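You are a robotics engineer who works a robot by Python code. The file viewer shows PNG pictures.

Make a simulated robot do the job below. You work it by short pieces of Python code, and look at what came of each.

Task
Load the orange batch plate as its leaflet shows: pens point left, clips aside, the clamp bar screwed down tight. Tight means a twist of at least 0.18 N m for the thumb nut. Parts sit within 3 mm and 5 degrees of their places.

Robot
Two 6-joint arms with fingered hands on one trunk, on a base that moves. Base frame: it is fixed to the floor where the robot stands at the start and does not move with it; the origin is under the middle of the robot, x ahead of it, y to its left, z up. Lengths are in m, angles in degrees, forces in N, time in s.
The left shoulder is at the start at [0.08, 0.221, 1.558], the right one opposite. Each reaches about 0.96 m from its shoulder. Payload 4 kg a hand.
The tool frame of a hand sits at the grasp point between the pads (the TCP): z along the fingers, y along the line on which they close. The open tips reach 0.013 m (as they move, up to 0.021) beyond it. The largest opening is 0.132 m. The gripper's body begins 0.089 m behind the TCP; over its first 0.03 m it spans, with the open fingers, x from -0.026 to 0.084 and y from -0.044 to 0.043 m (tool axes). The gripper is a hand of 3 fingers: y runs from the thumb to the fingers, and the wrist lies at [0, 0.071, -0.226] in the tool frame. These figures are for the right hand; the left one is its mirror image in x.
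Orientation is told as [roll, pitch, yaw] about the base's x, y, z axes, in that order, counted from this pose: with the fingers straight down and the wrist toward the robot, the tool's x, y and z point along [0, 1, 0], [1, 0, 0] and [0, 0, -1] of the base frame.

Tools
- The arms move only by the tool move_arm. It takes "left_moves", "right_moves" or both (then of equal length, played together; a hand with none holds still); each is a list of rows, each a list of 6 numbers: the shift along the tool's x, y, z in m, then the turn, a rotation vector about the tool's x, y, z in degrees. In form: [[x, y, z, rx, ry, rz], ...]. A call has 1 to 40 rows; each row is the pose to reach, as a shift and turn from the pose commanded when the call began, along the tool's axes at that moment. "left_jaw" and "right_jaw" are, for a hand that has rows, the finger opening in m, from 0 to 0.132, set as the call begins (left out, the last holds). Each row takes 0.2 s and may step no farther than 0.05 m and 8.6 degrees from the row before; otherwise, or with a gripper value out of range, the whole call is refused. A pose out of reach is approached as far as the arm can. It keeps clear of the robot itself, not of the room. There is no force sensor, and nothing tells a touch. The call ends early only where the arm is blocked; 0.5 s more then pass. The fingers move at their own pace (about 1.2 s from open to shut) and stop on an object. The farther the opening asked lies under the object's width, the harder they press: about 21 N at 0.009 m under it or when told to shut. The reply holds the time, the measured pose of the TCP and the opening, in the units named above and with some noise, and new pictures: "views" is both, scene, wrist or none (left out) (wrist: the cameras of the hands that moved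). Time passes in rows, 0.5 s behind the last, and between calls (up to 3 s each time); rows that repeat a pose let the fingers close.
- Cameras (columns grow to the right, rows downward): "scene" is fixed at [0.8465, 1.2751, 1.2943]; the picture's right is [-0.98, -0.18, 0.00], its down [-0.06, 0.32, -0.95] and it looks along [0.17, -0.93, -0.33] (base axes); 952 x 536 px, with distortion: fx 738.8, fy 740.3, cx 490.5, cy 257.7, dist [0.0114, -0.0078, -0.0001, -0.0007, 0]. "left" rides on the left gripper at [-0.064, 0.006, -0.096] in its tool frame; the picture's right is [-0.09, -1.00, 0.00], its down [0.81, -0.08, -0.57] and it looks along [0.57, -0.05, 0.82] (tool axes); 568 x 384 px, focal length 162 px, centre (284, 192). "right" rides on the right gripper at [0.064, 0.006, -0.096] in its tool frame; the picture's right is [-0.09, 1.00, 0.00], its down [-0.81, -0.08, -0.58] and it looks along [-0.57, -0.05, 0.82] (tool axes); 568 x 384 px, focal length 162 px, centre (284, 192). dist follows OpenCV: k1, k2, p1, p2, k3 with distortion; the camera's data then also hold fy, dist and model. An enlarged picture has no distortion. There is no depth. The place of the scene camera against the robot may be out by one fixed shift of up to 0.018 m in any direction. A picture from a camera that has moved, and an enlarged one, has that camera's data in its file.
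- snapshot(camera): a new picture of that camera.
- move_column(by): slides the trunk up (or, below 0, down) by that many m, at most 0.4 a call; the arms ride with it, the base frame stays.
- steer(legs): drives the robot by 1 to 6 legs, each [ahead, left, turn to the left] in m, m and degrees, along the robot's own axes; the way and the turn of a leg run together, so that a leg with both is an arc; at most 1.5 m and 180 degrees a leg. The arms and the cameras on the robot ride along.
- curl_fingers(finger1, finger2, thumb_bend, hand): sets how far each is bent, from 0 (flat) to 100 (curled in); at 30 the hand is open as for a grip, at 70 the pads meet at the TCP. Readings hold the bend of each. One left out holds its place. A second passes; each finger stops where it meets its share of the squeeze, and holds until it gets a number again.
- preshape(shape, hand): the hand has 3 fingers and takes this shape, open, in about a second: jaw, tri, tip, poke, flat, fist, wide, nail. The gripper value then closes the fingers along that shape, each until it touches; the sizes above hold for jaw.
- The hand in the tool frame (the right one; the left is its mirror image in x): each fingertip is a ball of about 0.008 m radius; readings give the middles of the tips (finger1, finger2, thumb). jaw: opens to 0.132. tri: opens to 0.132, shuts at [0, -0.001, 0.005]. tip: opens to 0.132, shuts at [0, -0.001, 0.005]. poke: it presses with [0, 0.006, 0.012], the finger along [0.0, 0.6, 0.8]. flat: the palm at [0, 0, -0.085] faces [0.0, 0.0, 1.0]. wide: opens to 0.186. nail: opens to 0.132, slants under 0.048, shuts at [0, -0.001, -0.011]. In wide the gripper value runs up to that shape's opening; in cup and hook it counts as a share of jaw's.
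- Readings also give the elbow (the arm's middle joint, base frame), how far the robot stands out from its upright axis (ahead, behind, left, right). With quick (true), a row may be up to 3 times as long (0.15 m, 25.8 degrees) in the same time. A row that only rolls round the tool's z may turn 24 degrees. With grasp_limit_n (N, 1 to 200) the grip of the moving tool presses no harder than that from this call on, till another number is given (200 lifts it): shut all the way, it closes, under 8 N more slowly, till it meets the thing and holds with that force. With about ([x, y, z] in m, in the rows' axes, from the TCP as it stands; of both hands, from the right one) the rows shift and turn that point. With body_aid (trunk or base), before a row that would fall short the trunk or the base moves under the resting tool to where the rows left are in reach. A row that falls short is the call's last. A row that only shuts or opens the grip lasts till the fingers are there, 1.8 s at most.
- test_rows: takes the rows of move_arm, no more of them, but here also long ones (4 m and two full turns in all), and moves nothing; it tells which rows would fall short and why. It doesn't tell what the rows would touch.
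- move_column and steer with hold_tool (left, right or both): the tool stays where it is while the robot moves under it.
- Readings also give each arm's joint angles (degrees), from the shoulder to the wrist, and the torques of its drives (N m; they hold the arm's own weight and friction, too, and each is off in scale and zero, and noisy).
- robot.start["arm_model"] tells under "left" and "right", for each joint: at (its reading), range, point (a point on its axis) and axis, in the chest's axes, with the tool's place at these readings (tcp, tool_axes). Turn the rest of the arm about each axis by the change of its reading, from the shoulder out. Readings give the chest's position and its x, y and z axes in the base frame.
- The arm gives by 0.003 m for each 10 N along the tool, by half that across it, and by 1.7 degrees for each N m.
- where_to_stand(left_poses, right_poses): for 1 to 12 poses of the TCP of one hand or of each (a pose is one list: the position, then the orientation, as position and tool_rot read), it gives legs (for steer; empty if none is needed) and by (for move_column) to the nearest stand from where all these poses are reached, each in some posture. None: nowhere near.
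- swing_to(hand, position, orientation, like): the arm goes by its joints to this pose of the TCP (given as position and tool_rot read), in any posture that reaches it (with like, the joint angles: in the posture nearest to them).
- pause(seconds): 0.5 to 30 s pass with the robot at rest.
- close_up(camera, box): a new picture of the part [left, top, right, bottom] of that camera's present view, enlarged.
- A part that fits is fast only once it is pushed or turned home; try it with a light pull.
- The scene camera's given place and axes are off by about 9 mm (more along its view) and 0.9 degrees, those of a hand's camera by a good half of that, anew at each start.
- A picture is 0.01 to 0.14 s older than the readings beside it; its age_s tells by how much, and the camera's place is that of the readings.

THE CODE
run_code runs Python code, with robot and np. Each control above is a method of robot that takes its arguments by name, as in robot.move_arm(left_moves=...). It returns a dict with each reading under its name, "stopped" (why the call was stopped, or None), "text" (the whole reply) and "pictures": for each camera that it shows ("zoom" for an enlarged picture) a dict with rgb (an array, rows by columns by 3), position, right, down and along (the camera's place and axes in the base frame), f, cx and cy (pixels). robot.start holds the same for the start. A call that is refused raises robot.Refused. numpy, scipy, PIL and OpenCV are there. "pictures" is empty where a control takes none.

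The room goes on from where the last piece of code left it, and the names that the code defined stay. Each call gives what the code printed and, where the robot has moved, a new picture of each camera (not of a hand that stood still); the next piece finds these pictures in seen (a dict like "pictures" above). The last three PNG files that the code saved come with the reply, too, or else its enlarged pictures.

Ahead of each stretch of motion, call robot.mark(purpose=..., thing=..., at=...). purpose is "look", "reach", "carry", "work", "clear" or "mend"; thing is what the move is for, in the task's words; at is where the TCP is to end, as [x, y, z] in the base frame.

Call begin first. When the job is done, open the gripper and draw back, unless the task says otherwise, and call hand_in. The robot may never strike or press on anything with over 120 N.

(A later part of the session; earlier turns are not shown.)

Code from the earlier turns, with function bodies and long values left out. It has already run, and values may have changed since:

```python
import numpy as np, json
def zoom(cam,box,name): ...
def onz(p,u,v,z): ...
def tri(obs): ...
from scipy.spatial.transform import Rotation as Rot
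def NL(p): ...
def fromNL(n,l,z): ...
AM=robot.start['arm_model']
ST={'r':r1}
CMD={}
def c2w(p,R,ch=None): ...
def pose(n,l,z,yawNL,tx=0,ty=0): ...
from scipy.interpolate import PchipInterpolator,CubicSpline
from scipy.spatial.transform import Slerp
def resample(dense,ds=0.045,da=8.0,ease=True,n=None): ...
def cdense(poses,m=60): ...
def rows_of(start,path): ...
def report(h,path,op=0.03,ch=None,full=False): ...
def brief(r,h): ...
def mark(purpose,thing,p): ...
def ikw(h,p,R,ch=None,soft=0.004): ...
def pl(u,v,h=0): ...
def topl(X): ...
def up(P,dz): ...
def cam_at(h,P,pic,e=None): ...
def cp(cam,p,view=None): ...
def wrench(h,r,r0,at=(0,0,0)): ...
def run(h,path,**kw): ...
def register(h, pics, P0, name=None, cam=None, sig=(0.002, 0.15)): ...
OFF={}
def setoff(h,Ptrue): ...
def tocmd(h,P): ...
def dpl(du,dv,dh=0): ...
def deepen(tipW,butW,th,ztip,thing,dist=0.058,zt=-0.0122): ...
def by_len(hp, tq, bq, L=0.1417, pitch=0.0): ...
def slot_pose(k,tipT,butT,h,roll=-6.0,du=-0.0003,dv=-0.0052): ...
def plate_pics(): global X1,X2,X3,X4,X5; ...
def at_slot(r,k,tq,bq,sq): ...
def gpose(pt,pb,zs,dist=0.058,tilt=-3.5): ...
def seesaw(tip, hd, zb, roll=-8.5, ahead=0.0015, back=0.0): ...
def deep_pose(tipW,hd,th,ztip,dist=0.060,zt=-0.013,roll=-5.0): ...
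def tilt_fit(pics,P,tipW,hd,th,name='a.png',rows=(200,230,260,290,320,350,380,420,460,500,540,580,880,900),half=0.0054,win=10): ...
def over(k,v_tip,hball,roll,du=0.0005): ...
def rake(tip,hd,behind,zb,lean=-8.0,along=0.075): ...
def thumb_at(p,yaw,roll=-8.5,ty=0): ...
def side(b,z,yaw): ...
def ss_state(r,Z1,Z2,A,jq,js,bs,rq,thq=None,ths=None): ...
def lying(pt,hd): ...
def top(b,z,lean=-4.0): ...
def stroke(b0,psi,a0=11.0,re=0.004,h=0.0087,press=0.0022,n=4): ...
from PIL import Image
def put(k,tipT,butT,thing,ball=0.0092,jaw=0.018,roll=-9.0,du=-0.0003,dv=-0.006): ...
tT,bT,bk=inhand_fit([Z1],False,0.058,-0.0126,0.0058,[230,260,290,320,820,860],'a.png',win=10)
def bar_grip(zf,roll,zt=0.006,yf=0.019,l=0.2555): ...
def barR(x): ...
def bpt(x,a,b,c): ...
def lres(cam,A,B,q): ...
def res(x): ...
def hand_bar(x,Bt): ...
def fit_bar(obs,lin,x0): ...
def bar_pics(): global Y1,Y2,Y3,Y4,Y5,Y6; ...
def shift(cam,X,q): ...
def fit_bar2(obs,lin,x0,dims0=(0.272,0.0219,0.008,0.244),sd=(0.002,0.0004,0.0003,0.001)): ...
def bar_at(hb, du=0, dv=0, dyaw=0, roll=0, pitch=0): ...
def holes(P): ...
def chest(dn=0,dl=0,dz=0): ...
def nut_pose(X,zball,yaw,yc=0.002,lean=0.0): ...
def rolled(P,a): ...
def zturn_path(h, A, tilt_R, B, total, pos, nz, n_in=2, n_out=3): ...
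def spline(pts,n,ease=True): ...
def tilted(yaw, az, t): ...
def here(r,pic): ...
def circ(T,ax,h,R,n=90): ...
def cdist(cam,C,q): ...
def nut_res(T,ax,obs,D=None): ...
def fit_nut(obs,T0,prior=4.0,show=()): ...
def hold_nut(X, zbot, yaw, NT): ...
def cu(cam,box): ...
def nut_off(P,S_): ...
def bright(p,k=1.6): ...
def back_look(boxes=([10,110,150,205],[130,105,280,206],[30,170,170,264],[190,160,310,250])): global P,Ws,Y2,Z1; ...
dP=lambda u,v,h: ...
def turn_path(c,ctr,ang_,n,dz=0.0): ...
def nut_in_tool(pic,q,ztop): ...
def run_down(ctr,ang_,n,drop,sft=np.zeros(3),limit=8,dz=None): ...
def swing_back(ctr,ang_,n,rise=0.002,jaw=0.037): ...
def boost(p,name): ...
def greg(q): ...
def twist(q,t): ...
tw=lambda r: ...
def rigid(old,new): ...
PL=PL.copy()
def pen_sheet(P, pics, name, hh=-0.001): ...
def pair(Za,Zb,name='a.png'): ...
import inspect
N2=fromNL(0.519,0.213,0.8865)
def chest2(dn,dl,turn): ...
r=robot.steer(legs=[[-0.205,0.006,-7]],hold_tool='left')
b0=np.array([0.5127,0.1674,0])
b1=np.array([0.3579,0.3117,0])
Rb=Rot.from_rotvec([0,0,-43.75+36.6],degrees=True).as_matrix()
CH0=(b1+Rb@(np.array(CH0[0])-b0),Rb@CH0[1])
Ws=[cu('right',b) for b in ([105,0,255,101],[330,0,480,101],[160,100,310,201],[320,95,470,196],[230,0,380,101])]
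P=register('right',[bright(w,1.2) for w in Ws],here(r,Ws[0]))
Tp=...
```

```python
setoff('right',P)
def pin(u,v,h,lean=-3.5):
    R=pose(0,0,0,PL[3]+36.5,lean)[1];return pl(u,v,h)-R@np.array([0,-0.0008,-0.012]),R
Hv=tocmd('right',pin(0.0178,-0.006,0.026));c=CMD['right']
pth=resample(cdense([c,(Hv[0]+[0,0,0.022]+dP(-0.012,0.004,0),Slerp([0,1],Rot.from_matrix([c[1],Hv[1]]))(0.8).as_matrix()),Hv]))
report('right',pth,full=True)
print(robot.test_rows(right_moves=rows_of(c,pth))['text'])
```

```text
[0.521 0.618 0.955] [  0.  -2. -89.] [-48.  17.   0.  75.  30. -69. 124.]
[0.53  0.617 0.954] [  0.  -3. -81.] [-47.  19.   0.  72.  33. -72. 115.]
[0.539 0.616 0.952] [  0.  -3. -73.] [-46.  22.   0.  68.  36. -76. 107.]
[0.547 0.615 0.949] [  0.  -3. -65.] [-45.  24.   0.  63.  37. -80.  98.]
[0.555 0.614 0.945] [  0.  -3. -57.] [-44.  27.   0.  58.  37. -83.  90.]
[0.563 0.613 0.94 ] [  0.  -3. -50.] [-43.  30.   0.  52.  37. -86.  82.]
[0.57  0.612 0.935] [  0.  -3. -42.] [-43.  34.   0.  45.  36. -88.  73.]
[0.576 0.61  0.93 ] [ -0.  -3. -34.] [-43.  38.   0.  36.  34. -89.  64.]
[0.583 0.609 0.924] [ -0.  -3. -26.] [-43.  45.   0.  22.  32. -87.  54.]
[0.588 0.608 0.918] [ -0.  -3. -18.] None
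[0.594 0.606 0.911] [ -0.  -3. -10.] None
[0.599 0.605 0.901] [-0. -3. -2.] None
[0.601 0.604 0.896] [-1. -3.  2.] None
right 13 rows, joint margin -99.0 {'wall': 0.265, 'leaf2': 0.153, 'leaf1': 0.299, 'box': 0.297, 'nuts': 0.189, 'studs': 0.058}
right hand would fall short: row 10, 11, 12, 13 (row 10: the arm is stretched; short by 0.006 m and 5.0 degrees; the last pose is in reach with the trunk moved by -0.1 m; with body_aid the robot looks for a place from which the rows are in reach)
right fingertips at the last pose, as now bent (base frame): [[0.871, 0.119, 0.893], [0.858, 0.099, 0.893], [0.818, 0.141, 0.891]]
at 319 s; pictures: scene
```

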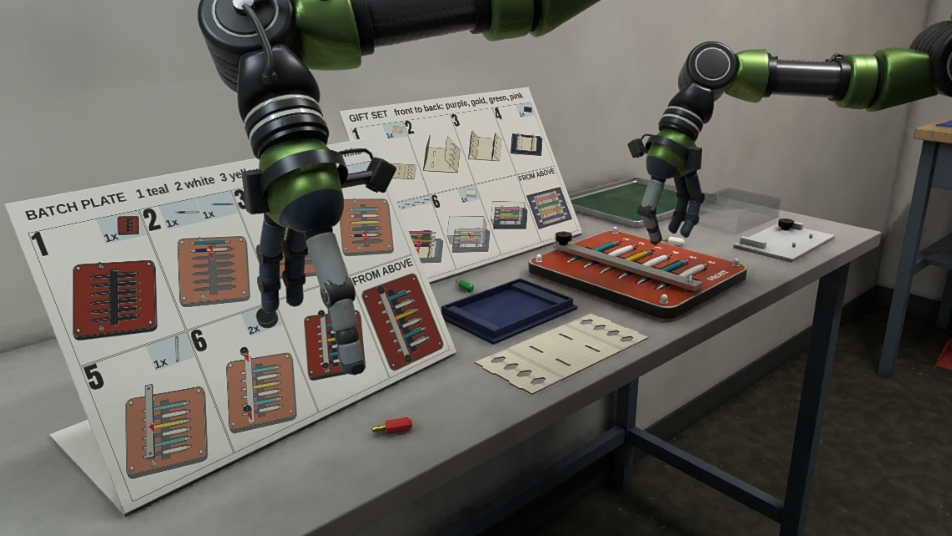

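```python
FM=np.array([0,0.0425,0.005]);YV=PL[3]+36.5-90-20
def vee(u,v,h,lean=10):
    R=pose(0,0,0,YV,lean)[1];return pl(u,v,h)-R@FM,R
Hv=tocmd('right',vee(0.018,0.003,0.020));c=CMD['right']
pth=resample(cdense([c,(Hv[0]+[0,0,0.028]+dP(-0.012,0.0,0),Slerp([0,1],Rot.from_matrix([c[1],Hv[1]]))(0.8).as_matrix()),Hv]),ds=0.028,da=6)
report('right',pth+[tocmd('right',vee(0.018,0.002,0.005))],full=True)
for p,R in pth:
    print([ (topl(p+R@np.array(t))*1e3).round(0) for t in ([0.012,0.0425,0.005],[-0.012,0.0425,0.005],[0,-0.044,0.004])])
print(robot.test_rows(right_moves=rows_of(c,pth+[tocmd('right',vee(0.018,0.002,0.005))]))['text'])
```

```text
[0.527 0.624 0.956] [  0.  -1. -94.] [-48.  17.   0.  75.  29. -65. 129.]
[0.55  0.634 0.954] [  1.   1. -97.] [-47.  20.   0.  70.  31. -61. 128.]
[0.573 0.644 0.951] [   1.    3. -100.] [-46.  22.   0.  65.  33. -57. 128.]
[0.596 0.65  0.944] [   0.    6. -104.] [-45.  25.   0.  60.  36. -51. 126.]
[0.609 0.652 0.926] [   0.    9. -107.] [-44.  26.   0.  53.  40. -44. 123.]
[0.612 0.652 0.914] [   0.    9. -108.] [-43.  27.   0.  49.  43. -41. 120.]
[0.612 0.651 0.899] [   0.    9. -108.] [-43.  28.   0.  45.  46. -39. 116.]
right 7 rows, joint margin 42.6 {'wall': 0.294, 'leaf2': 0.154, 'leaf1': 0.298, 'box': 0.283, 'nuts': 0.195, 'studs': 0.065}
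[array([-45., -25.,  69.]), array([-69., -22.,  69.]), array([-48.,  62.,  68.])]
[array([-24., -15.,  66.]), array([-47., -12.,  66.]), array([-23.,  72.,  68.])]
[array([-3., -6., 61.]), array([-26.,  -2.,  61.]), array([ 3., 81., 67.])]
[array([17.,  0., 52.]), array([-6.,  7., 52.]), array([28., 86., 62.])]
[array([28.,  2., 32.]), array([ 5., 10., 32.]), array([44., 87., 46.])]
[array([31.,  2., 19.]), array([ 8., 10., 19.]), array([48., 86., 34.])]
every row is in reach
right fingertips at the last pose, as now bent (base frame): [[0.863, 0.131, 0.89], [0.85, 0.15, 0.89], [0.902, 0.173, 0.901]]
at 319 s; pictures: scene
```

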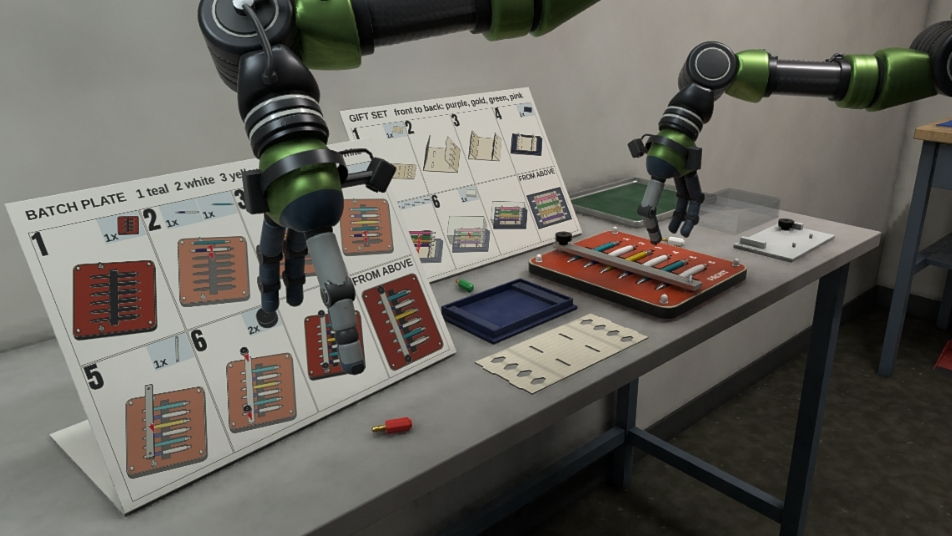

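```python
mark('reach','yellow pen',vee(0.018,0.003,0.0066)[0])
r=run('right',pth,jaw=0.070);r0=r
print(r['right_fingertips'],r['right_joint torques'])
def lookY():
    global Ws,P,Tp
    Ws=[cu('right',b) for b in ([60,100,260,235],[330,90,530,225],[150,180,300,281],[300,20,500,155],[100,10,300,145])]
    P=register('right',[bright(w,1.2) for w in Ws],here(ST['r'],Ws[0]));print(NL(P[0]),NL(P[0]-CMD['right'][0]))
    print([(topl(P[0]+P[1]@np.array(t))*1e3).round(1) for t in ST['r']['right_fingertips']])
lookY();zoom('scene',[590,215,690,280],'a.png');zoom('right',[200,130,420,279],'b.png')
```

```text
t 320.6 stopped None right [0.6151 0.6476 0.9148] rot [0.3, 9.4, -144.7] w 0.0692 q [-43.6, 26.5, 0.0, 50.8, 41.5, -41.5, 121.5] trunk 0.029
   err tool [ 3.9  2.8 -1.4] [-0.09  0.18 -0.1 ]
[[0.0119, 0.0419, 0.0051], [-0.012, 0.043, 0.0053], [0.0005, -0.0446, 0.004]] [0.25, 17.64, 0.07, 6.9, 0.41, 0.4, -0.19]
register: n 222 inl 217 med 0.132 d mm [-2.2   1.82  0.27] deg [-0.09 -0.32  0.02]
[0.6119 0.6493 0.9151] [-0.0005 -0.0024  0.0012]
[array([30.2, -0.1, 20.2]), array([ 7.4,  7. , 19.7]), array([48.3, 83.8, 36. ])]
at 321 s; pictures: scene, right, a.png, b.png
```

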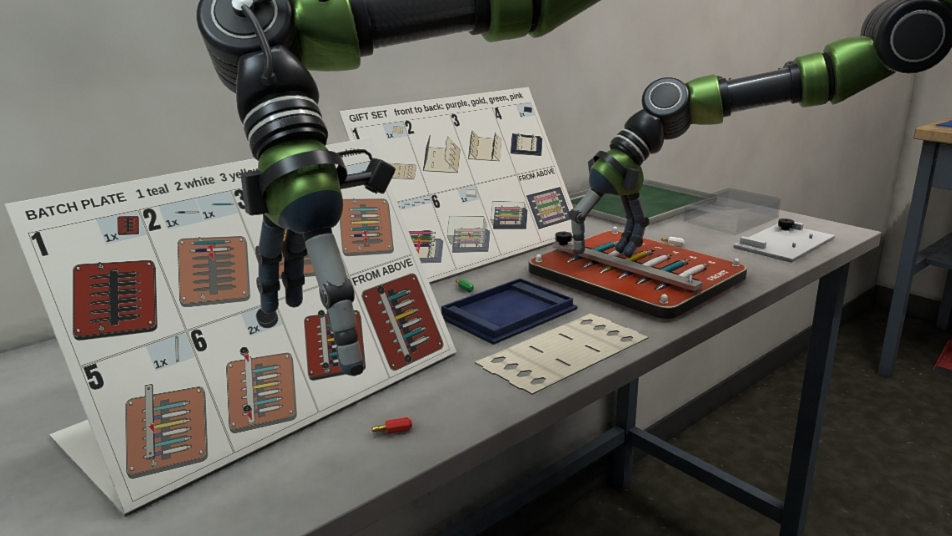

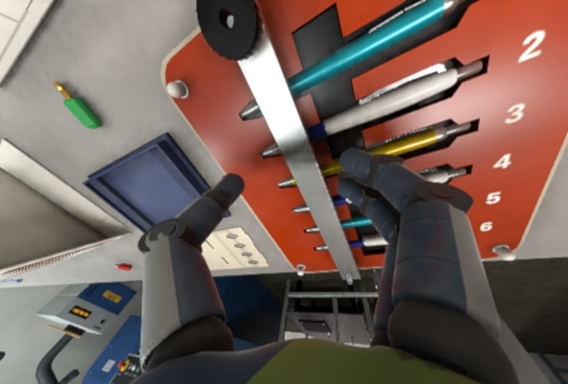

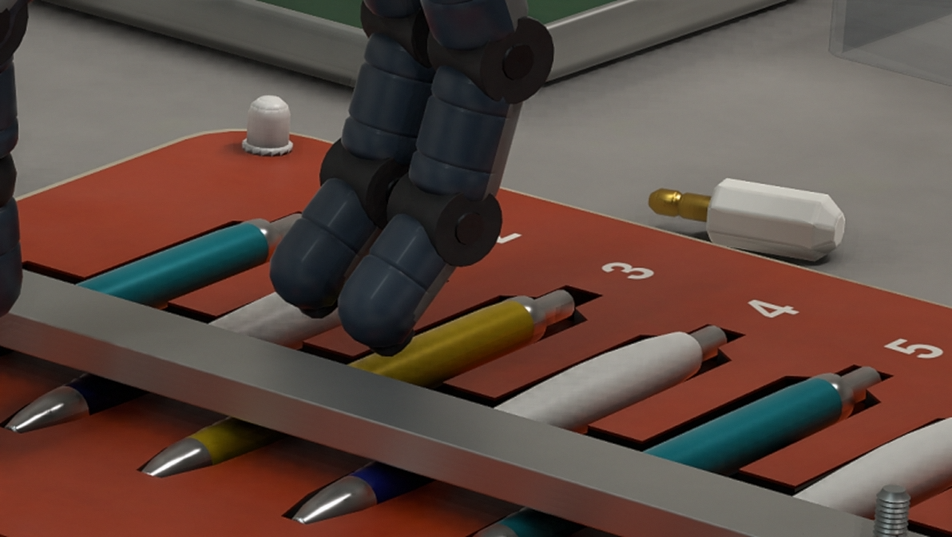

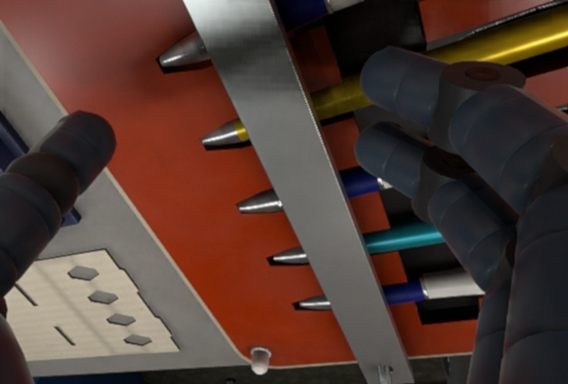

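```python
Tq=[cu('right',b) for b in ([225,85,320,149],[245,125,340,189],[400,0,495,64],[420,40,515,104],[410,100,505,164])]
pen_sheet(P,Ws+Tq,'c.png',hh=0.0);print(topl(cam_at('right',P,Ws[0])['position']))
```

```text
[0.085  0.0043 0.13  ]
at 321 s; pictures: c.png
```

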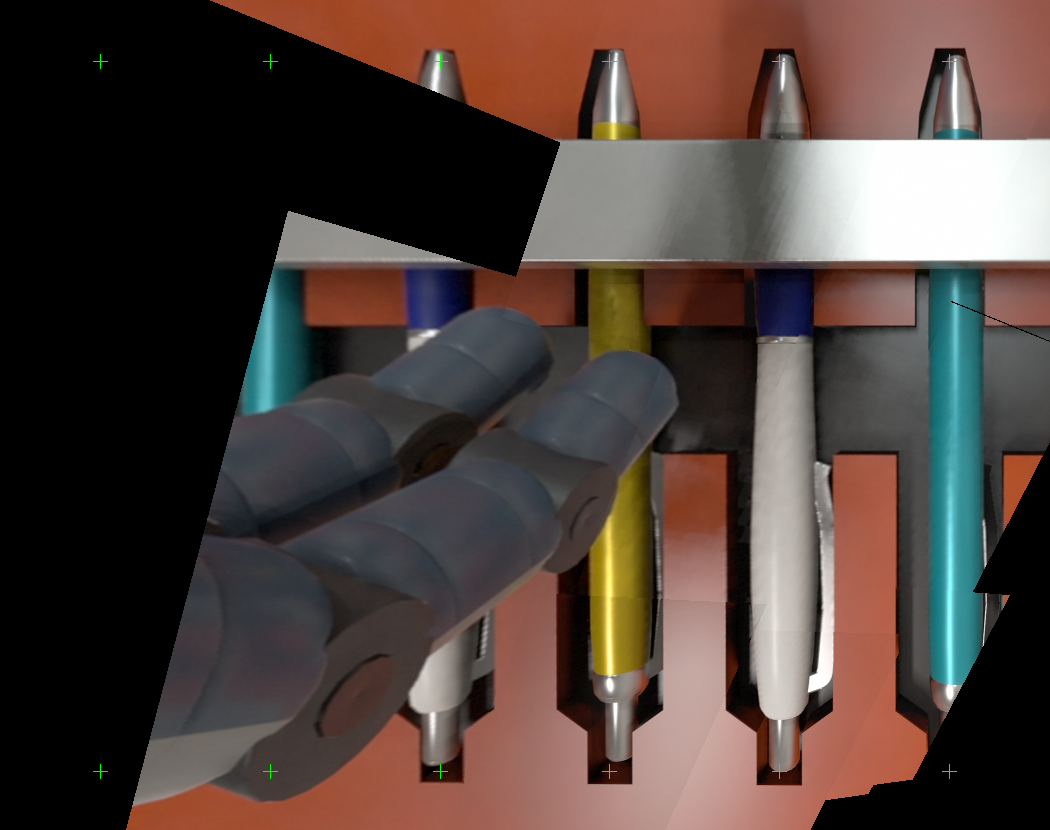

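```python
mid=np.mean([topl(P[0]+P[1]@np.array(t)) for t in r['right_fingertips'][:2]],0);c=CMD['right']
d=dP(*(np.array([0.0179,0.0028,0.0054])-mid))
pth=[(c[0]+d*[1,1,0.6],c[1]),(c[0]+d*[1,1,0.88],c[1]),(c[0]+d,c[1])]
r=run('right',pth);print(r['right_fingertips'],r['right_joint torques'],wrench('right',r,r0)[0])
lookY();zoom('scene',[590,215,690,280],'a.png');Ya=zoom('right',[250,130,500,230],'b.png')
```

```text
t 321.8 stopped None right [0.6134 0.6482 0.9007] rot [0.3, 9.4, -144.6] w 0.0692 q [-43.7, 27.7, 0.0, 46.3, 44.2, -38.9, 118.1] trunk 0.029
   err tool [ 2.8  1.8 -1.7] [-0.09  0.17 -0.2 ]
[[0.0119, 0.0419, 0.0051], [-0.012, 0.043, 0.0053], [0.0005, -0.0446, 0.004]] [0.14, 17.95, -0.04, 6.22, 0.25, 0.29, -0.21] [-0.1 -0.9 -0.1]
register: n 210 inl 202 med 0.14 d mm [-1.91  1.84 -0.15] deg [-0.14 -0.32  0.02]
[0.6108 0.6496 0.9003] [-0.0006 -0.0015  0.001 ]
[array([29.2,  0.2,  5.5]), array([6.4, 7.3, 4.9]), array([47.2, 84.1, 21.2])]
at 322 s; pictures: scene, right, a.png, b.png
```

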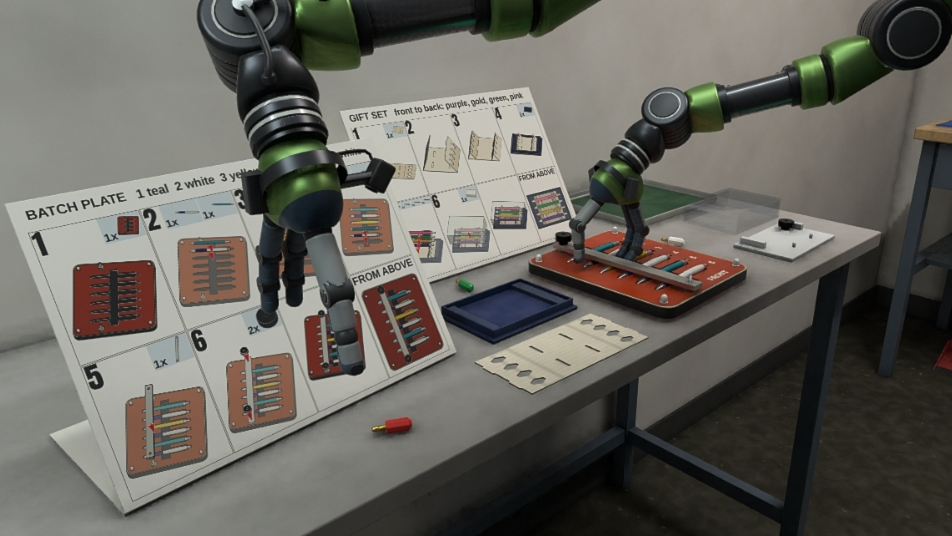

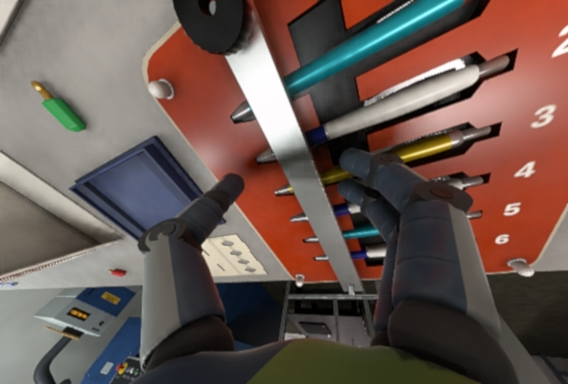

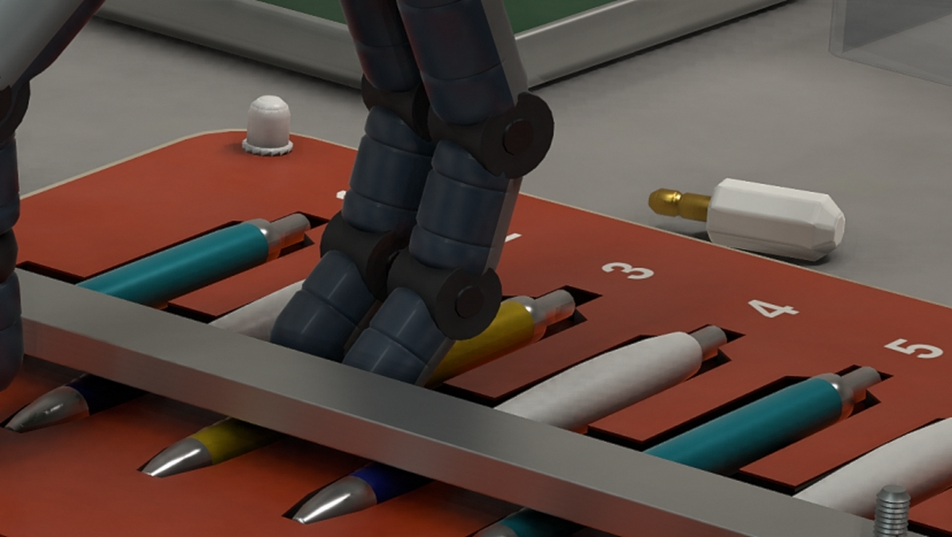

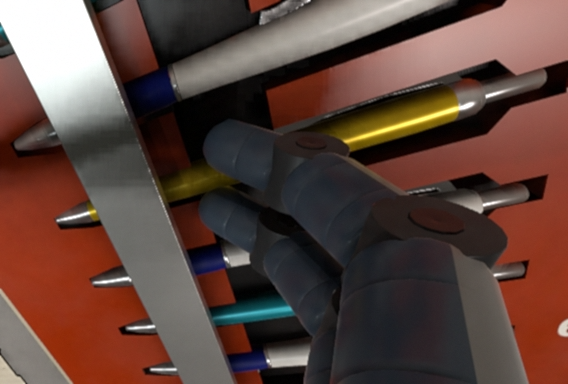

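```python
c=CMD['right'];Sa=cu('scene',[590,215,690,280])
pth=[(c[0]+dP(0,0,-0.0013),c[1]),(c[0]+dP(-0.0003,-0.0015,-0.0014),c[1]),(c[0]+dP(-0.0006,-0.003,-0.0014),c[1])]
mark('work','yellow pen',pth[-1][0])
r=run('right',pth);print(r['right_fingertips'],r['right_joint torques'],wrench('right',r,r0)[0])
lookY();zoom('scene',[590,215,690,280],'a.png');Yb=zoom('right',[250,130,500,230],'b.png')
Tq=[cu('right',b) for b in ([245,160,340,224],[430,100,525,164])];pen_sheet(P,Ws+Tq,'c.png',hh=0.0)
```

```text
t 323.0 stopped None right [0.6125 0.6458 0.8991] rot [0.3, 9.3, -144.6] w 0.0691 q [-43.6, 27.2, 0.0, 47.0, 44.0, -39.2, 118.2] trunk 0.029
   err tool [ 2.2  1.4 -1.5] [-0.19  0.17 -0.2 ]
[[0.0121, 0.0415, 0.0058], [-0.012, 0.043, 0.0053], [0.0005, -0.0446, 0.004]] [-0.22, 15.72, -0.12, 5.94, 0.13, -0.03, -0.09] [ 0.8 -2.6 -0.3]
register: n 224 inl 218 med 0.128 d mm [-1.52  1.7  -0.04] deg [-0.16 -0.3   0.02]
[0.6097 0.6472 0.8994] [-0.0012 -0.0008  0.0015]
[array([28.4, -1.8,  4. ]), array([5.2, 4.9, 4. ]), array([46. , 81.8, 20.2])]
at 323 s; pictures: scene, a.png, b.png, c.png
```

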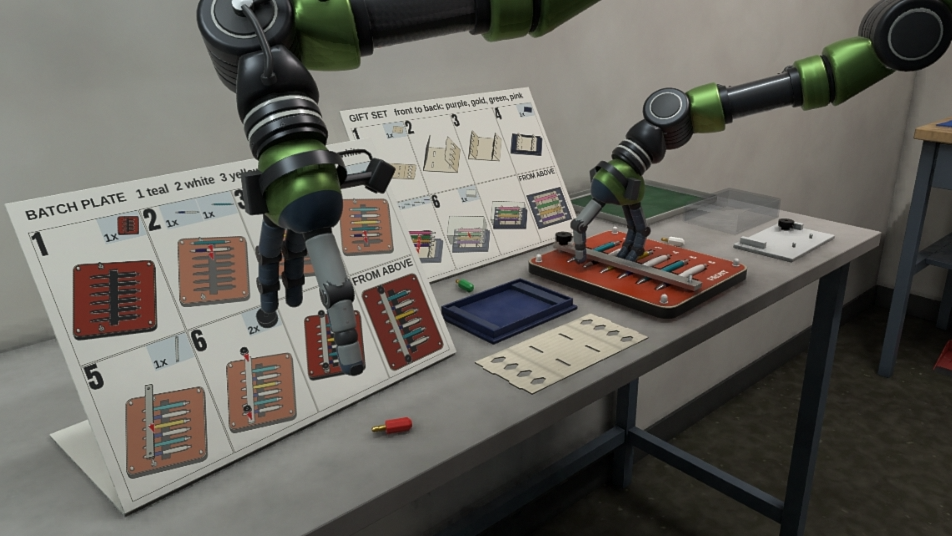

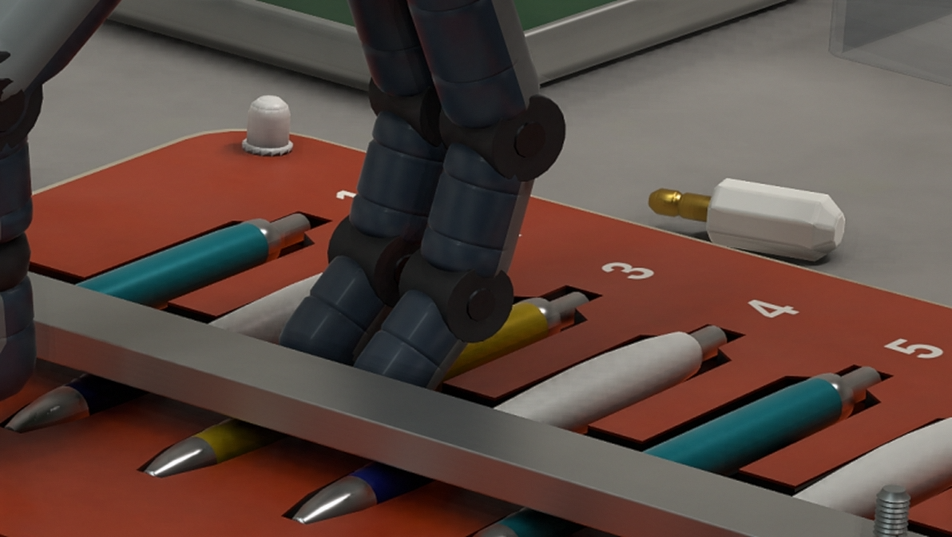

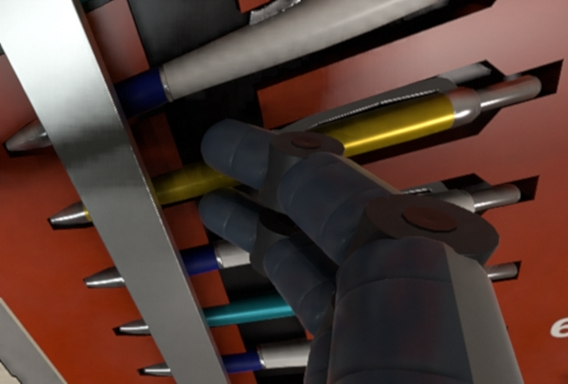

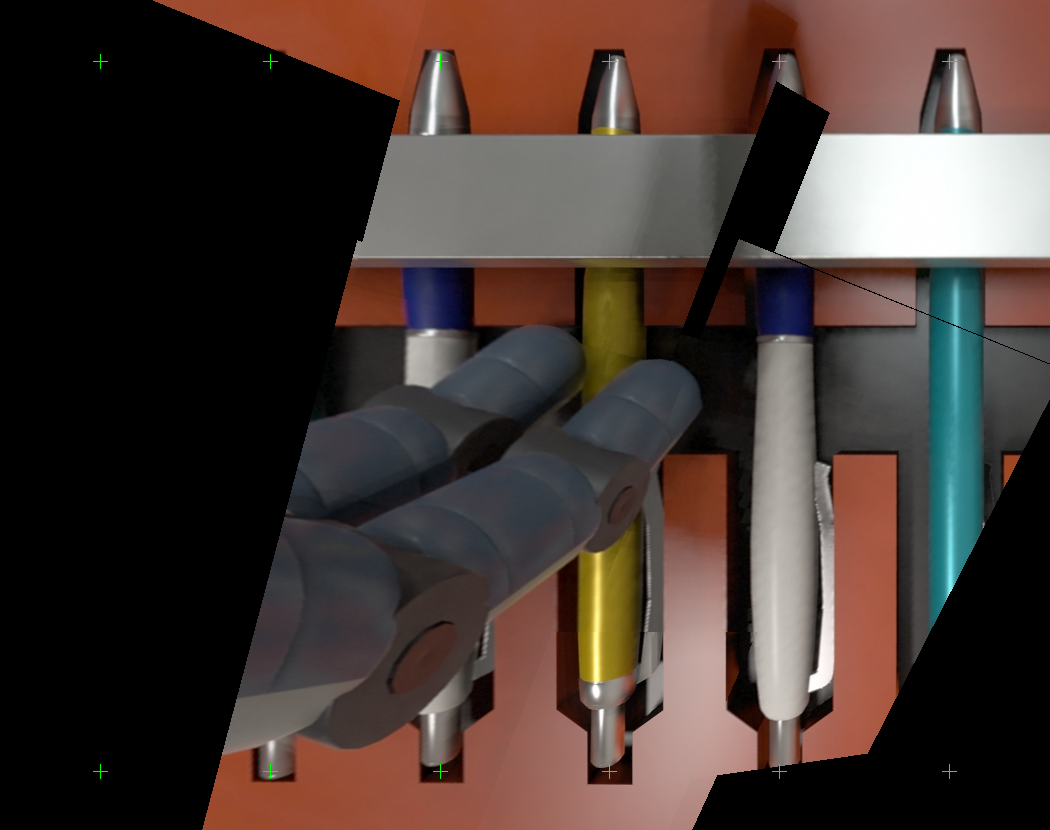

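```python
c=CMD['right'];Hn=tocmd('right',nut_pose(N2,0.909,45,lean=-4))
def leanpath(pts,yaws,leans,n,w=None):
    pts=np.array(pts);d=np.r_[0,np.cumsum(np.linalg.norm(np.diff(pts,axis=0),axis=1)*20+np.abs(np.diff(yaws))/40)]
    w=np.r_[0.45,np.ones(n-2),0.45] if w is None else np.array(w);t=np.cumsum(w)/w.sum()*d[-1]
    f=PchipInterpolator(d,np.c_[pts,yaws,leans])(t)
    return [(x[:3],OFF['right'][1].T@pose(0,0,0,x[3],x[4])[1]) for x in f]
n_,l_,z_=NL(c[0]);A=up(c,0.034)
mid=leanpath([A[0],fromNL(0.585,0.52,0.948),fromNL(0.545,0.36,0.945),fromNL(0.522,0.24,0.932),Hn[0]],[YV,-68,-8,38,45],[10,1,-9,-6,-4],13,w=[0.7]+[1]*10+[0.8,0.45])
pth=[up(c,0.006),up(c,0.024)]+mid[:-1]+[Hn]
report('right',pth,full=True)
pp=[c]+pth
print([(round(np.linalg.norm(b[0]-a[0]),3),Rot.from_matrix(a[1].T@b[1]).as_rotvec(degrees=True).round(1).tolist()) for a,b in zip(pp,pp[1:])])
print(robot.test_rows(right_moves=rows_of(c,pth+[up(Hn,-0.0274)]))['text'])
```

```text
[0.611 0.648 0.904] [   0.    9. -108.] [-43.  27.   0.  47.  44. -40. 118.]
[0.611 0.648 0.922] [   0.    9. -108.] [-43.  26.   0.  53.  41. -43. 122.]
[0.606 0.621 0.937] [   0.    8. -100.] [-40.  24.   0.  59.  42. -54. 117.]
[0.598 0.583 0.943] [ -0.   5. -89.] [-37.  22.   0.  63.  43. -67. 107.]
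[0.591 0.545 0.947] [ -0.   2. -76.] [-34.  21.   0.  66.  42. -80.  98.]
[0.582 0.508 0.948] [ -0.  -0. -64.] [-31.  20.   0.  68.  40. -91.  88.]
[0.573 0.472 0.948] [ -0.  -3. -51.] [ -29.   18.    0.   72.   36. -100.   76.]
[0.564 0.436 0.947] [ -0.  -6. -37.] [ -28.   16.    0.   76.   30. -109.   63.]
[0.555 0.4   0.946] [ -0.  -8. -23.] [ -26.   13.    0.   80.   23. -116.   48.]
[0.546 0.365 0.945] [ -1.  -9. -10.] [ -23.   10.    0.   84.   15. -121.   30.]
[0.538 0.329 0.944] [-1. -9.  5.] [ -20.    8.    0.   86.    5. -125.   10.]
[0.531 0.292 0.941] [-0. -8. 19.] [ -17.    6.    0.   87.   -7. -125.  -12.]
[0.525 0.257 0.935] [-0. -6. 33.] [ -13.    5.    0.   88.  -17. -122.  -32.]
[0.52  0.229 0.926] [-0. -5. 41.] [ -11.    4.    0.   87.  -24. -118.  -44.]
[0.518 0.214 0.912] [-0. -4. 45.] [ -10.    4.    0.   85.  -26. -114.  -48.]
right 15 rows, joint margin -10.3 {'wall': 0.294, 'leaf2': 0.158, 'leaf1': 0.302, 'box': 0.037, 'nuts': 0.007, 'studs': 0.07}
[(np.float64(0.006), [0.0, 0.0, 0.0]), (np.float64(0.018), [0.0, 0.0, 0.0]), (np.float64(0.031), [-2.0, -1.3, -7.9]), (np.float64(0.039), [-2.7, -1.4, -11.7]), (np.float64(0.039), [-2.6, -0.8, -12.1]), (np.float64(0.038), [-2.5, -0.3, -12.6]), (np.float64(0.037), [-2.9, 0.3, -13.1]), (np.float64(0.037), [-2.9, 1.0, -13.5]), (np.float64(0.037), [-2.3, 1.6, -13.6]), (np.float64(0.037), [-1.1, 2.0, -13.6]), (np.float64(0.037), [0.2, 2.2, -14.0]), (np.float64(0.037), [0.8, 2.1, -14.6]), (np.float64(0.037), [1.2, 1.7, -13.3]), (np.float64(0.029), [1.4, 0.9, -8.5]), (np.float64(0.021), [1.3, 0.3, -3.8])]
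right hand would fall short: row 9, 10, 11, 12, 13, 14, 15, 16 (row 9: joint 5 at its end (1 is at the shoulder); short by 0.005 m and 2.0 degrees; another posture of the arm reaches the last pose; with body_aid the robot looks for a place from which the rows are in reach)
right fingertips at the last pose, as now bent (base frame): [[0.583, -0.121, 0.882], [0.588, -0.144, 0.883], [0.5, -0.145, 0.878]]
at 323 s; pictures: scene
```

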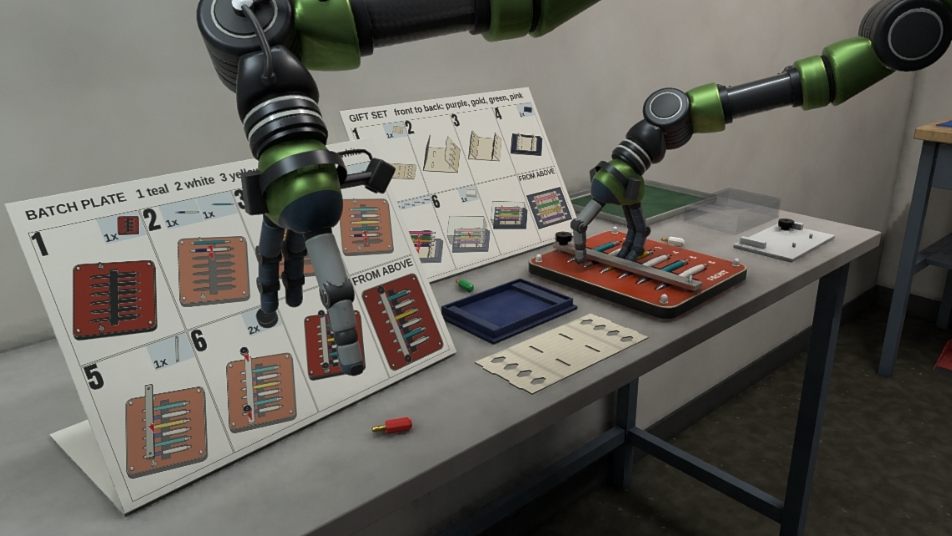

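```python
sh=NL(c2w(np.array(AM['right']['point'][1]),np.eye(3),CH0)[0]);print(sh)
for z in (0.925,0.94):
  for lean in (0,-4,-8,-14,-20):
    o=[]
    for rad in (0.42,0.46,0.5,0.52,0.54,0.56):
        az=25;q=ikw('right',*pose(sh[0]+rad*np.cos(np.radians(az)),sh[1]+rad*np.sin(np.radians(az)),z,az,lean));o.append(None if q is None else (round(q[5]),round(q[3])))
    print(z,lean,o)
```

```text
[0.1517 0.2391 1.5583]
0.925 0 [(-126, 68), (-122, 56), (-115, 39), (-107, 23), None, None]
0.925 -4 [(-124, 73), (-120, 62), (-115, 48), (-111, 38), (-103, 21), None]
0.925 -8 [(-121, 77), (-118, 67), (-114, 55), (-111, 47), (-107, 38), (-98, 18)]
0.925 -14 [(-117, 83), (-115, 74), (-112, 64), (-109, 57), (-107, 50), (-103, 41)]
0.925 -20 [(-112, 88), (-110, 80), (-108, 70), (-106, 65), (-104, 59), (-101, 52)]
0.94 0 [(-128, 71), (-125, 60), (-119, 44), (-113, 33), None, None]
0.94 -4 [(-126, 76), (-123, 65), (-118, 52), (-115, 44), (-109, 32), None]
0.94 -8 [(-124, 80), (-121, 70), (-117, 59), (-114, 52), (-111, 43), (-105, 31)]
0.94 -14 [(-120, 86), (-117, 77), (-114, 67), (-112, 61), (-110, 54), (-106, 46)]
0.94 -20 [(-114, 90), (-113, 82), (-110, 73), (-109, 68), (-107, 62), (-104, 56)]
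at 323 s; pictures: none, as the robot has not moved
```

```python
Hn=tocmd('right',nut_pose(N2,0.909,52,lean=-4))
mid=leanpath([A[0],fromNL(0.622,0.575,0.940),fromNL(0.622,0.46,0.940),fromNL(0.595,0.345,0.940),fromNL(0.55,0.255,0.936),Hn[0]],[YV,-58,8,50,56,52],[10,-2,-15,-13,-7,-4],16,w=[0.7]+[1]*13+[0.8,0.45])
pth=[up(c,0.006),up(c,0.024)]+mid[:-1]+[Hn]
report('right',pth,full=True)
pp=[c]+pth
print([(round(float(np.linalg.norm(b[0]-a[0])),3),Rot.from_matrix(a[1].T@b[1]).as_rotvec(degrees=True).round(1).tolist()) for a,b in zip(pp,pp[1:])])
print(robot.test_rows(right_moves=rows_of(c,pth+[up(Hn,-0.0274)]))['text'])
```

```text
[0.611 0.648 0.904] [   0.    9. -108.] [-43.  27.   0.  47.  44. -40. 118.]
[0.611 0.648 0.922] [   0.    9. -108.] [-43.  26.   0.  53.  41. -43. 122.]
[0.614 0.632 0.935] [ -0.   6. -96.] [-41.  28.   0.  52.  43. -55. 112.]
[0.618 0.608 0.938] [ -0.   2. -80.] [-38.  32.   0.  47.  43. -68.  98.]
[0.621 0.583 0.94 ] [ -0.  -1. -63.] [-37.  36.   0.  42.  40. -79.  85.]
[0.623 0.558 0.94 ] [ -0.  -5. -47.] [-36.  37.   0.  41.  34. -88.  72.]
[0.625 0.533 0.94 ] [ -0.  -9. -31.] [-36.  35.   0.  45.  27. -96.  59.]
[0.625 0.507 0.94 ] [ -1. -12. -16.] [ -35.   31.    0.   52.   19. -103.   45.]
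[0.624 0.48  0.94 ] [ -1. -14.  -1.] [ -34.   27.    0.   58.   12. -108.   29.]
[0.621 0.452 0.94 ] [ -1. -15.  12.] [ -32.   24.    0.   63.    5. -112.   13.]
[0.617 0.423 0.94 ] [ -0. -14.  26.] [ -29.   21.    0.   67.   -2. -114.   -4.]
[0.61  0.393 0.94 ] [ -0. -14.  38.] [ -27.   18.    0.   71.   -9. -114.  -21.]
[0.601 0.361 0.94 ] [ -0. -13.  48.] [ -24.   16.    0.   76.  -15. -114.  -34.]
[0.588 0.327 0.94 ] [ -0. -12.  52.] [ -21.   13.    0.   80.  -19. -113.  -43.]
[0.569 0.287 0.938] [-0. -9. 55.] [ -17.   10.    0.   83.  -23. -114.  -51.]
[0.547 0.251 0.935] [-0. -6. 56.] [ -14.    6.    0.   86.  -27. -113.  -56.]
[0.529 0.227 0.922] [-0. -4. 54.] [ -12.    4.    0.   86.  -29. -112.  -56.]
[0.519 0.214 0.912] [-0. -4. 52.] [ -10.    3.    0.   85.  -29. -112.  -55.]
right 18 rows, joint margin 0.6 {'wall': 0.262, 'leaf2': 0.153, 'leaf1': 0.302, 'box': 0.029, 'nuts': 0.007, 'studs': 0.07}
[(0.006, [0.0, 0.0, 0.0]), (0.018, [0.0, 0.0, 0.0]), (0.021, [-3.0, -1.8, -11.8]), (0.024, [-4.0, -1.5, -16.7]), (0.025, [-3.7, -0.3, -16.3]), (0.025, [-3.6, 0.7, -15.9]), (0.026, [-3.9, 1.8, -15.8]), (0.026, [-3.6, 2.7, -15.3]), (0.027, [-2.4, 3.3, -14.2]), (0.028, [-0.6, 3.4, -12.8]), (0.029, [0.3, 3.5, -13.1]), (0.031, [0.5, 3.2, -12.2]), (0.033, [0.8, 2.2, -9.1]), (0.037, [1.2, 1.0, -4.5]), (0.044, [2.7, 0.6, -3.0]), (0.042, [2.7, 0.1, -1.0]), (0.033, [1.8, -0.2, 1.9]), (0.02, [0.9, -0.2, 2.0])]
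every row is in reach
right fingertips at the last pose, as now bent (base frame): [[0.581, -0.116, 0.882], [0.588, -0.139, 0.883], [0.501, -0.151, 0.878]]
at 323 s; pictures: scene
```

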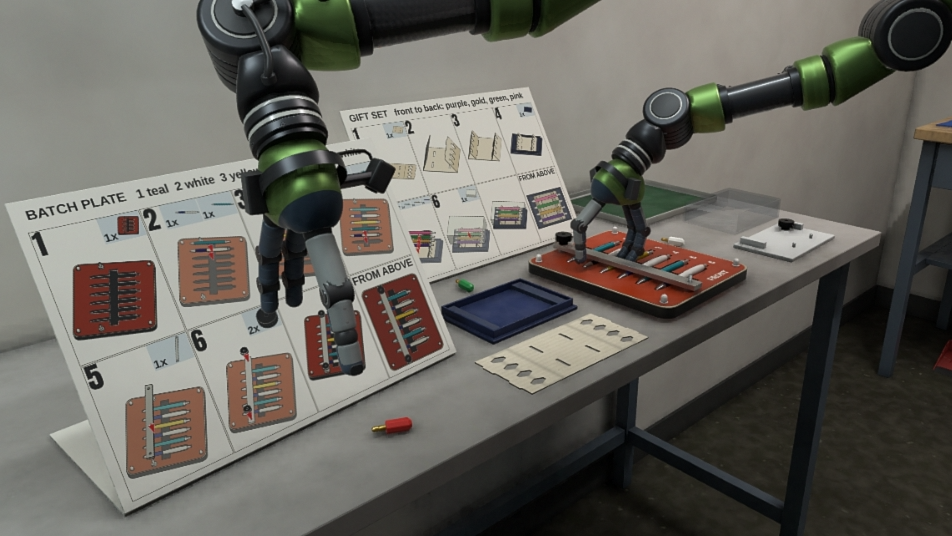

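```python
mid=leanpath([A[0],fromNL(0.622,0.575,0.940),fromNL(0.624,0.46,0.940),fromNL(0.598,0.345,0.939),fromNL(0.552,0.255,0.935),Hn[0]],[YV,-58,8,50,56,52],[10,-2,-16,-14,-7.5,-4],80,w=[1]*80)
tr=resample([up(c,0.024)]+mid[:-1]+[Hn],ds=0.042,da=8.3,ease=False)
pth=[up(c,0.006),up(c,0.024)]+tr[:-1]+[((tr[-2][0]*0.3+Hn[0]*0.7),Hn[1]),Hn]
report('right',pth,op=0.07)
mark('reach','second thumb nut',N2)
r=run('right',pth)
Zn=zoom('scene',[735,185,845,255],'a.png');Zh=zoom('right',[215,110,365,211],'b.png');zoom('scene',[520,200,750,330],'c.png')
```

```text
right 27 rows, joint margin 1.4 {'wall': 0.262, 'leaf2': 0.138, 'leaf1': 0.292, 'box': 0.023, 'nuts': 0.006, 'studs': 0.068}
t 329.7 stopped None right [0.5177 0.2113 0.9111] rot [0.0, -3.5, 15.8] w 0.0695 q [-10.4, 2.6, 0.0, 86.3, -28.8, -111.8, -54.3] trunk 0.029
   err tool [-0.9 -2.9  0.6] [ 0.06  0.27 -0.17]
at 330 s; pictures: scene, right, a.png, b.png, c.png
```

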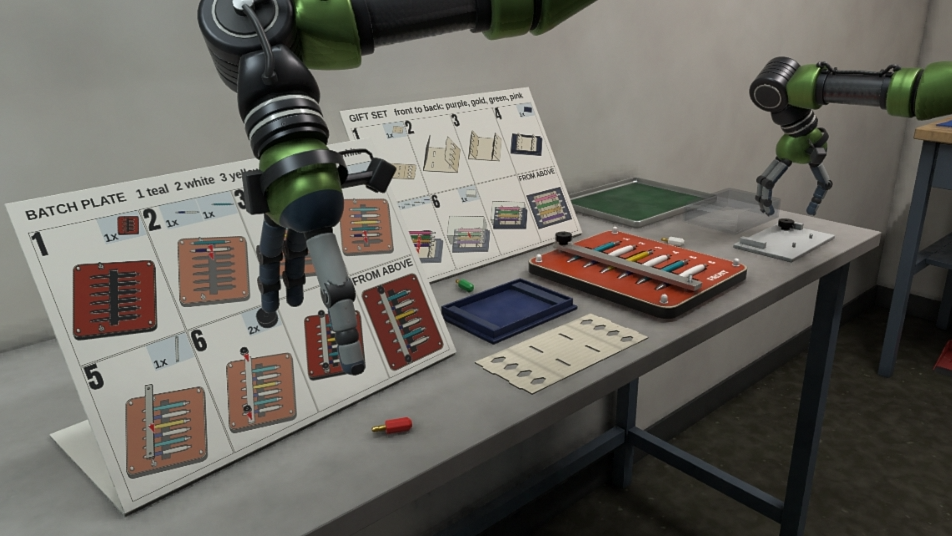

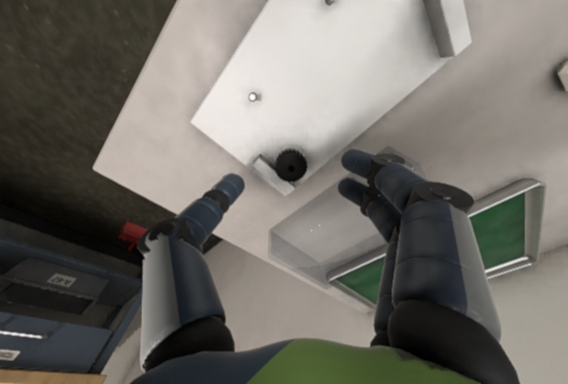

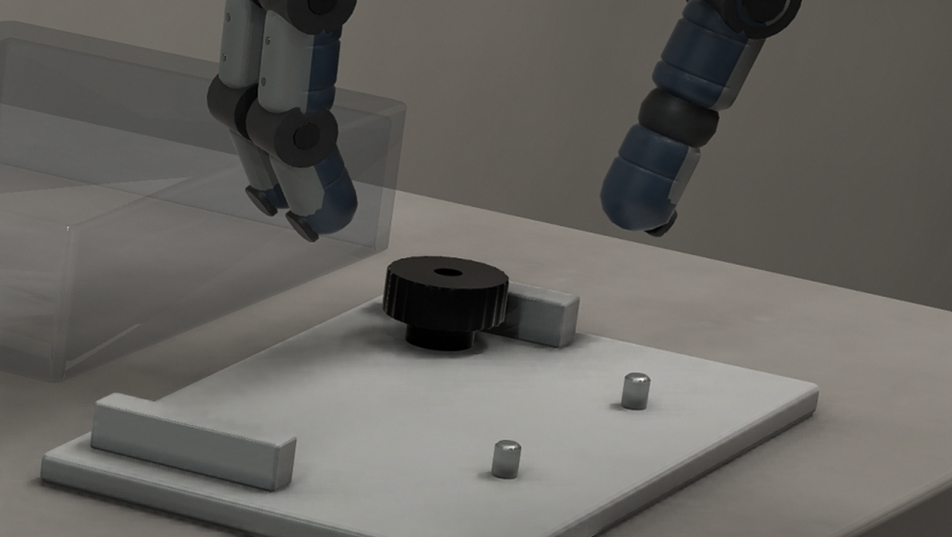

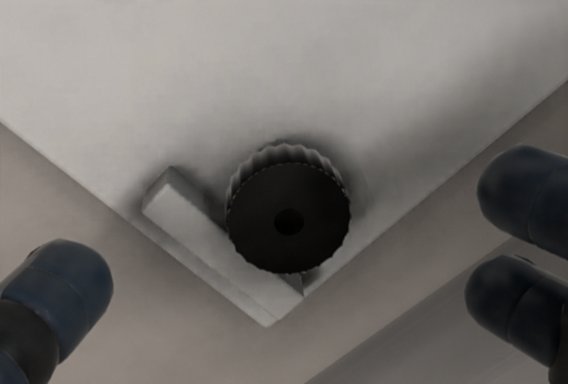

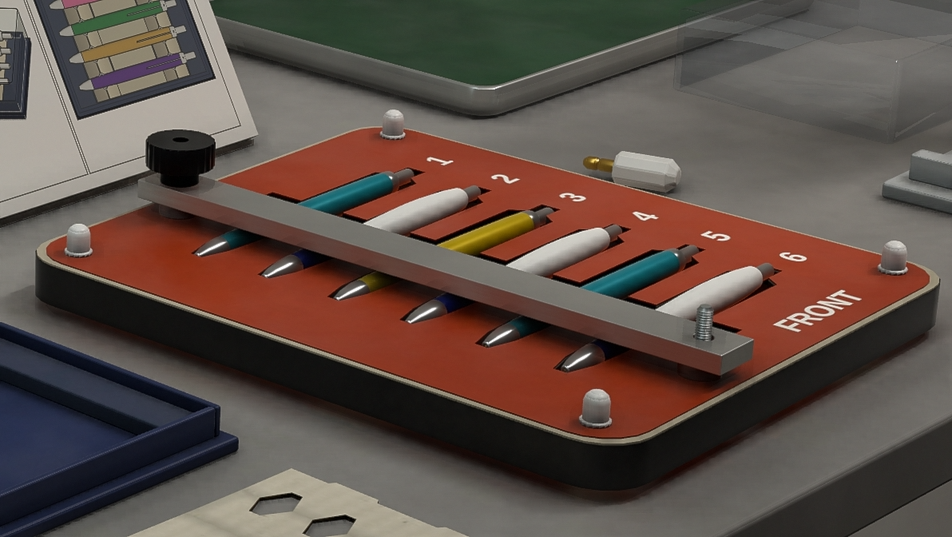

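```python
Ph=here(r,Zh);cam=cam_at('right',Ph,Zh);Sn=cp('scene',Zn)
print(NL(Ph[0]),NL(Ph[0]-CMD['right'][0]))
X,e=tri([(cam,290,221.5),(Sn,448,271)]);print('nut',NL(X),e)
for z in (0.884,0.8865,0.889):
    a,b=onz(cam,226,221,z),onz(cam,353,221,z);print(z,NL(onz(cam,290,221.5,z)),np.linalg.norm(a-b))
Xb,e=tri([(cam,142,210),(Sn,580,296)]);print('block',NL(Xb),e)
Xb2,e=tri([(cam,166,183),(Sn,565,304)]);print('block',NL(Xb2),e)
Xn=onz(cam,290,221.5,0.8865)
for q in ((142,210),(166,183),(303,296),(267,327)):
    Y=onz(cam,*q,0.8785);print(NL(Y-Xn)*1e3,Ph[1].T@(Y-Xn)*1e3)
print(Ph[1].T@(Xn-Ph[0])*1e3)
```

```text
[0.5171 0.2119 0.9106] [-0.0016 -0.0022 -0.0012]
nut [0.5182 0.2135 0.8871] [0.0002039258438550391, 0.0002039258438549967]
0.884 [0.5198 0.2127 0.884 ] 0.028931553531409596
0.8865 [0.5187 0.2134 0.8865] 0.0283543093284071
0.889 [0.5176 0.2141 0.889 ] 0.027777065125404624
block [0.495  0.1899 0.8807] [0.00032280499962826633, 0.0003228049996283075]
block [0.4946 0.1986 0.8806] [0.0002315097001399331, 0.00023150970013998434]
[-22.9066 -24.3439  -8.    ] [  3.1388 -33.7237   5.8482]
[-23.4392 -15.4958  -8.    ] [  8.9911 -27.0797   6.274 ]
[ 21.7277 -13.9016  -8.    ] [-25.6839   1.8468   8.1407]
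[ 22.2909 -27.1155  -8.    ] [-34.2406  -8.2176   7.4957]
[-0.3329  0.6418 24.2178]
at 330 s; pictures: none, as the robot has not moved
```

```python
p0=robot.start['pictures']['scene']['rgb'][185:275,715:865];Image.fromarray(p0).resize((1050,630),Image.BICUBIC).save('a.png')
boost(cu('right',[243,133,338,197]),'b.png');zoom('scene',[765,208,815,240],'c.png')
```

```text
at 330 s; pictures: a.png, b.png, c.png
```

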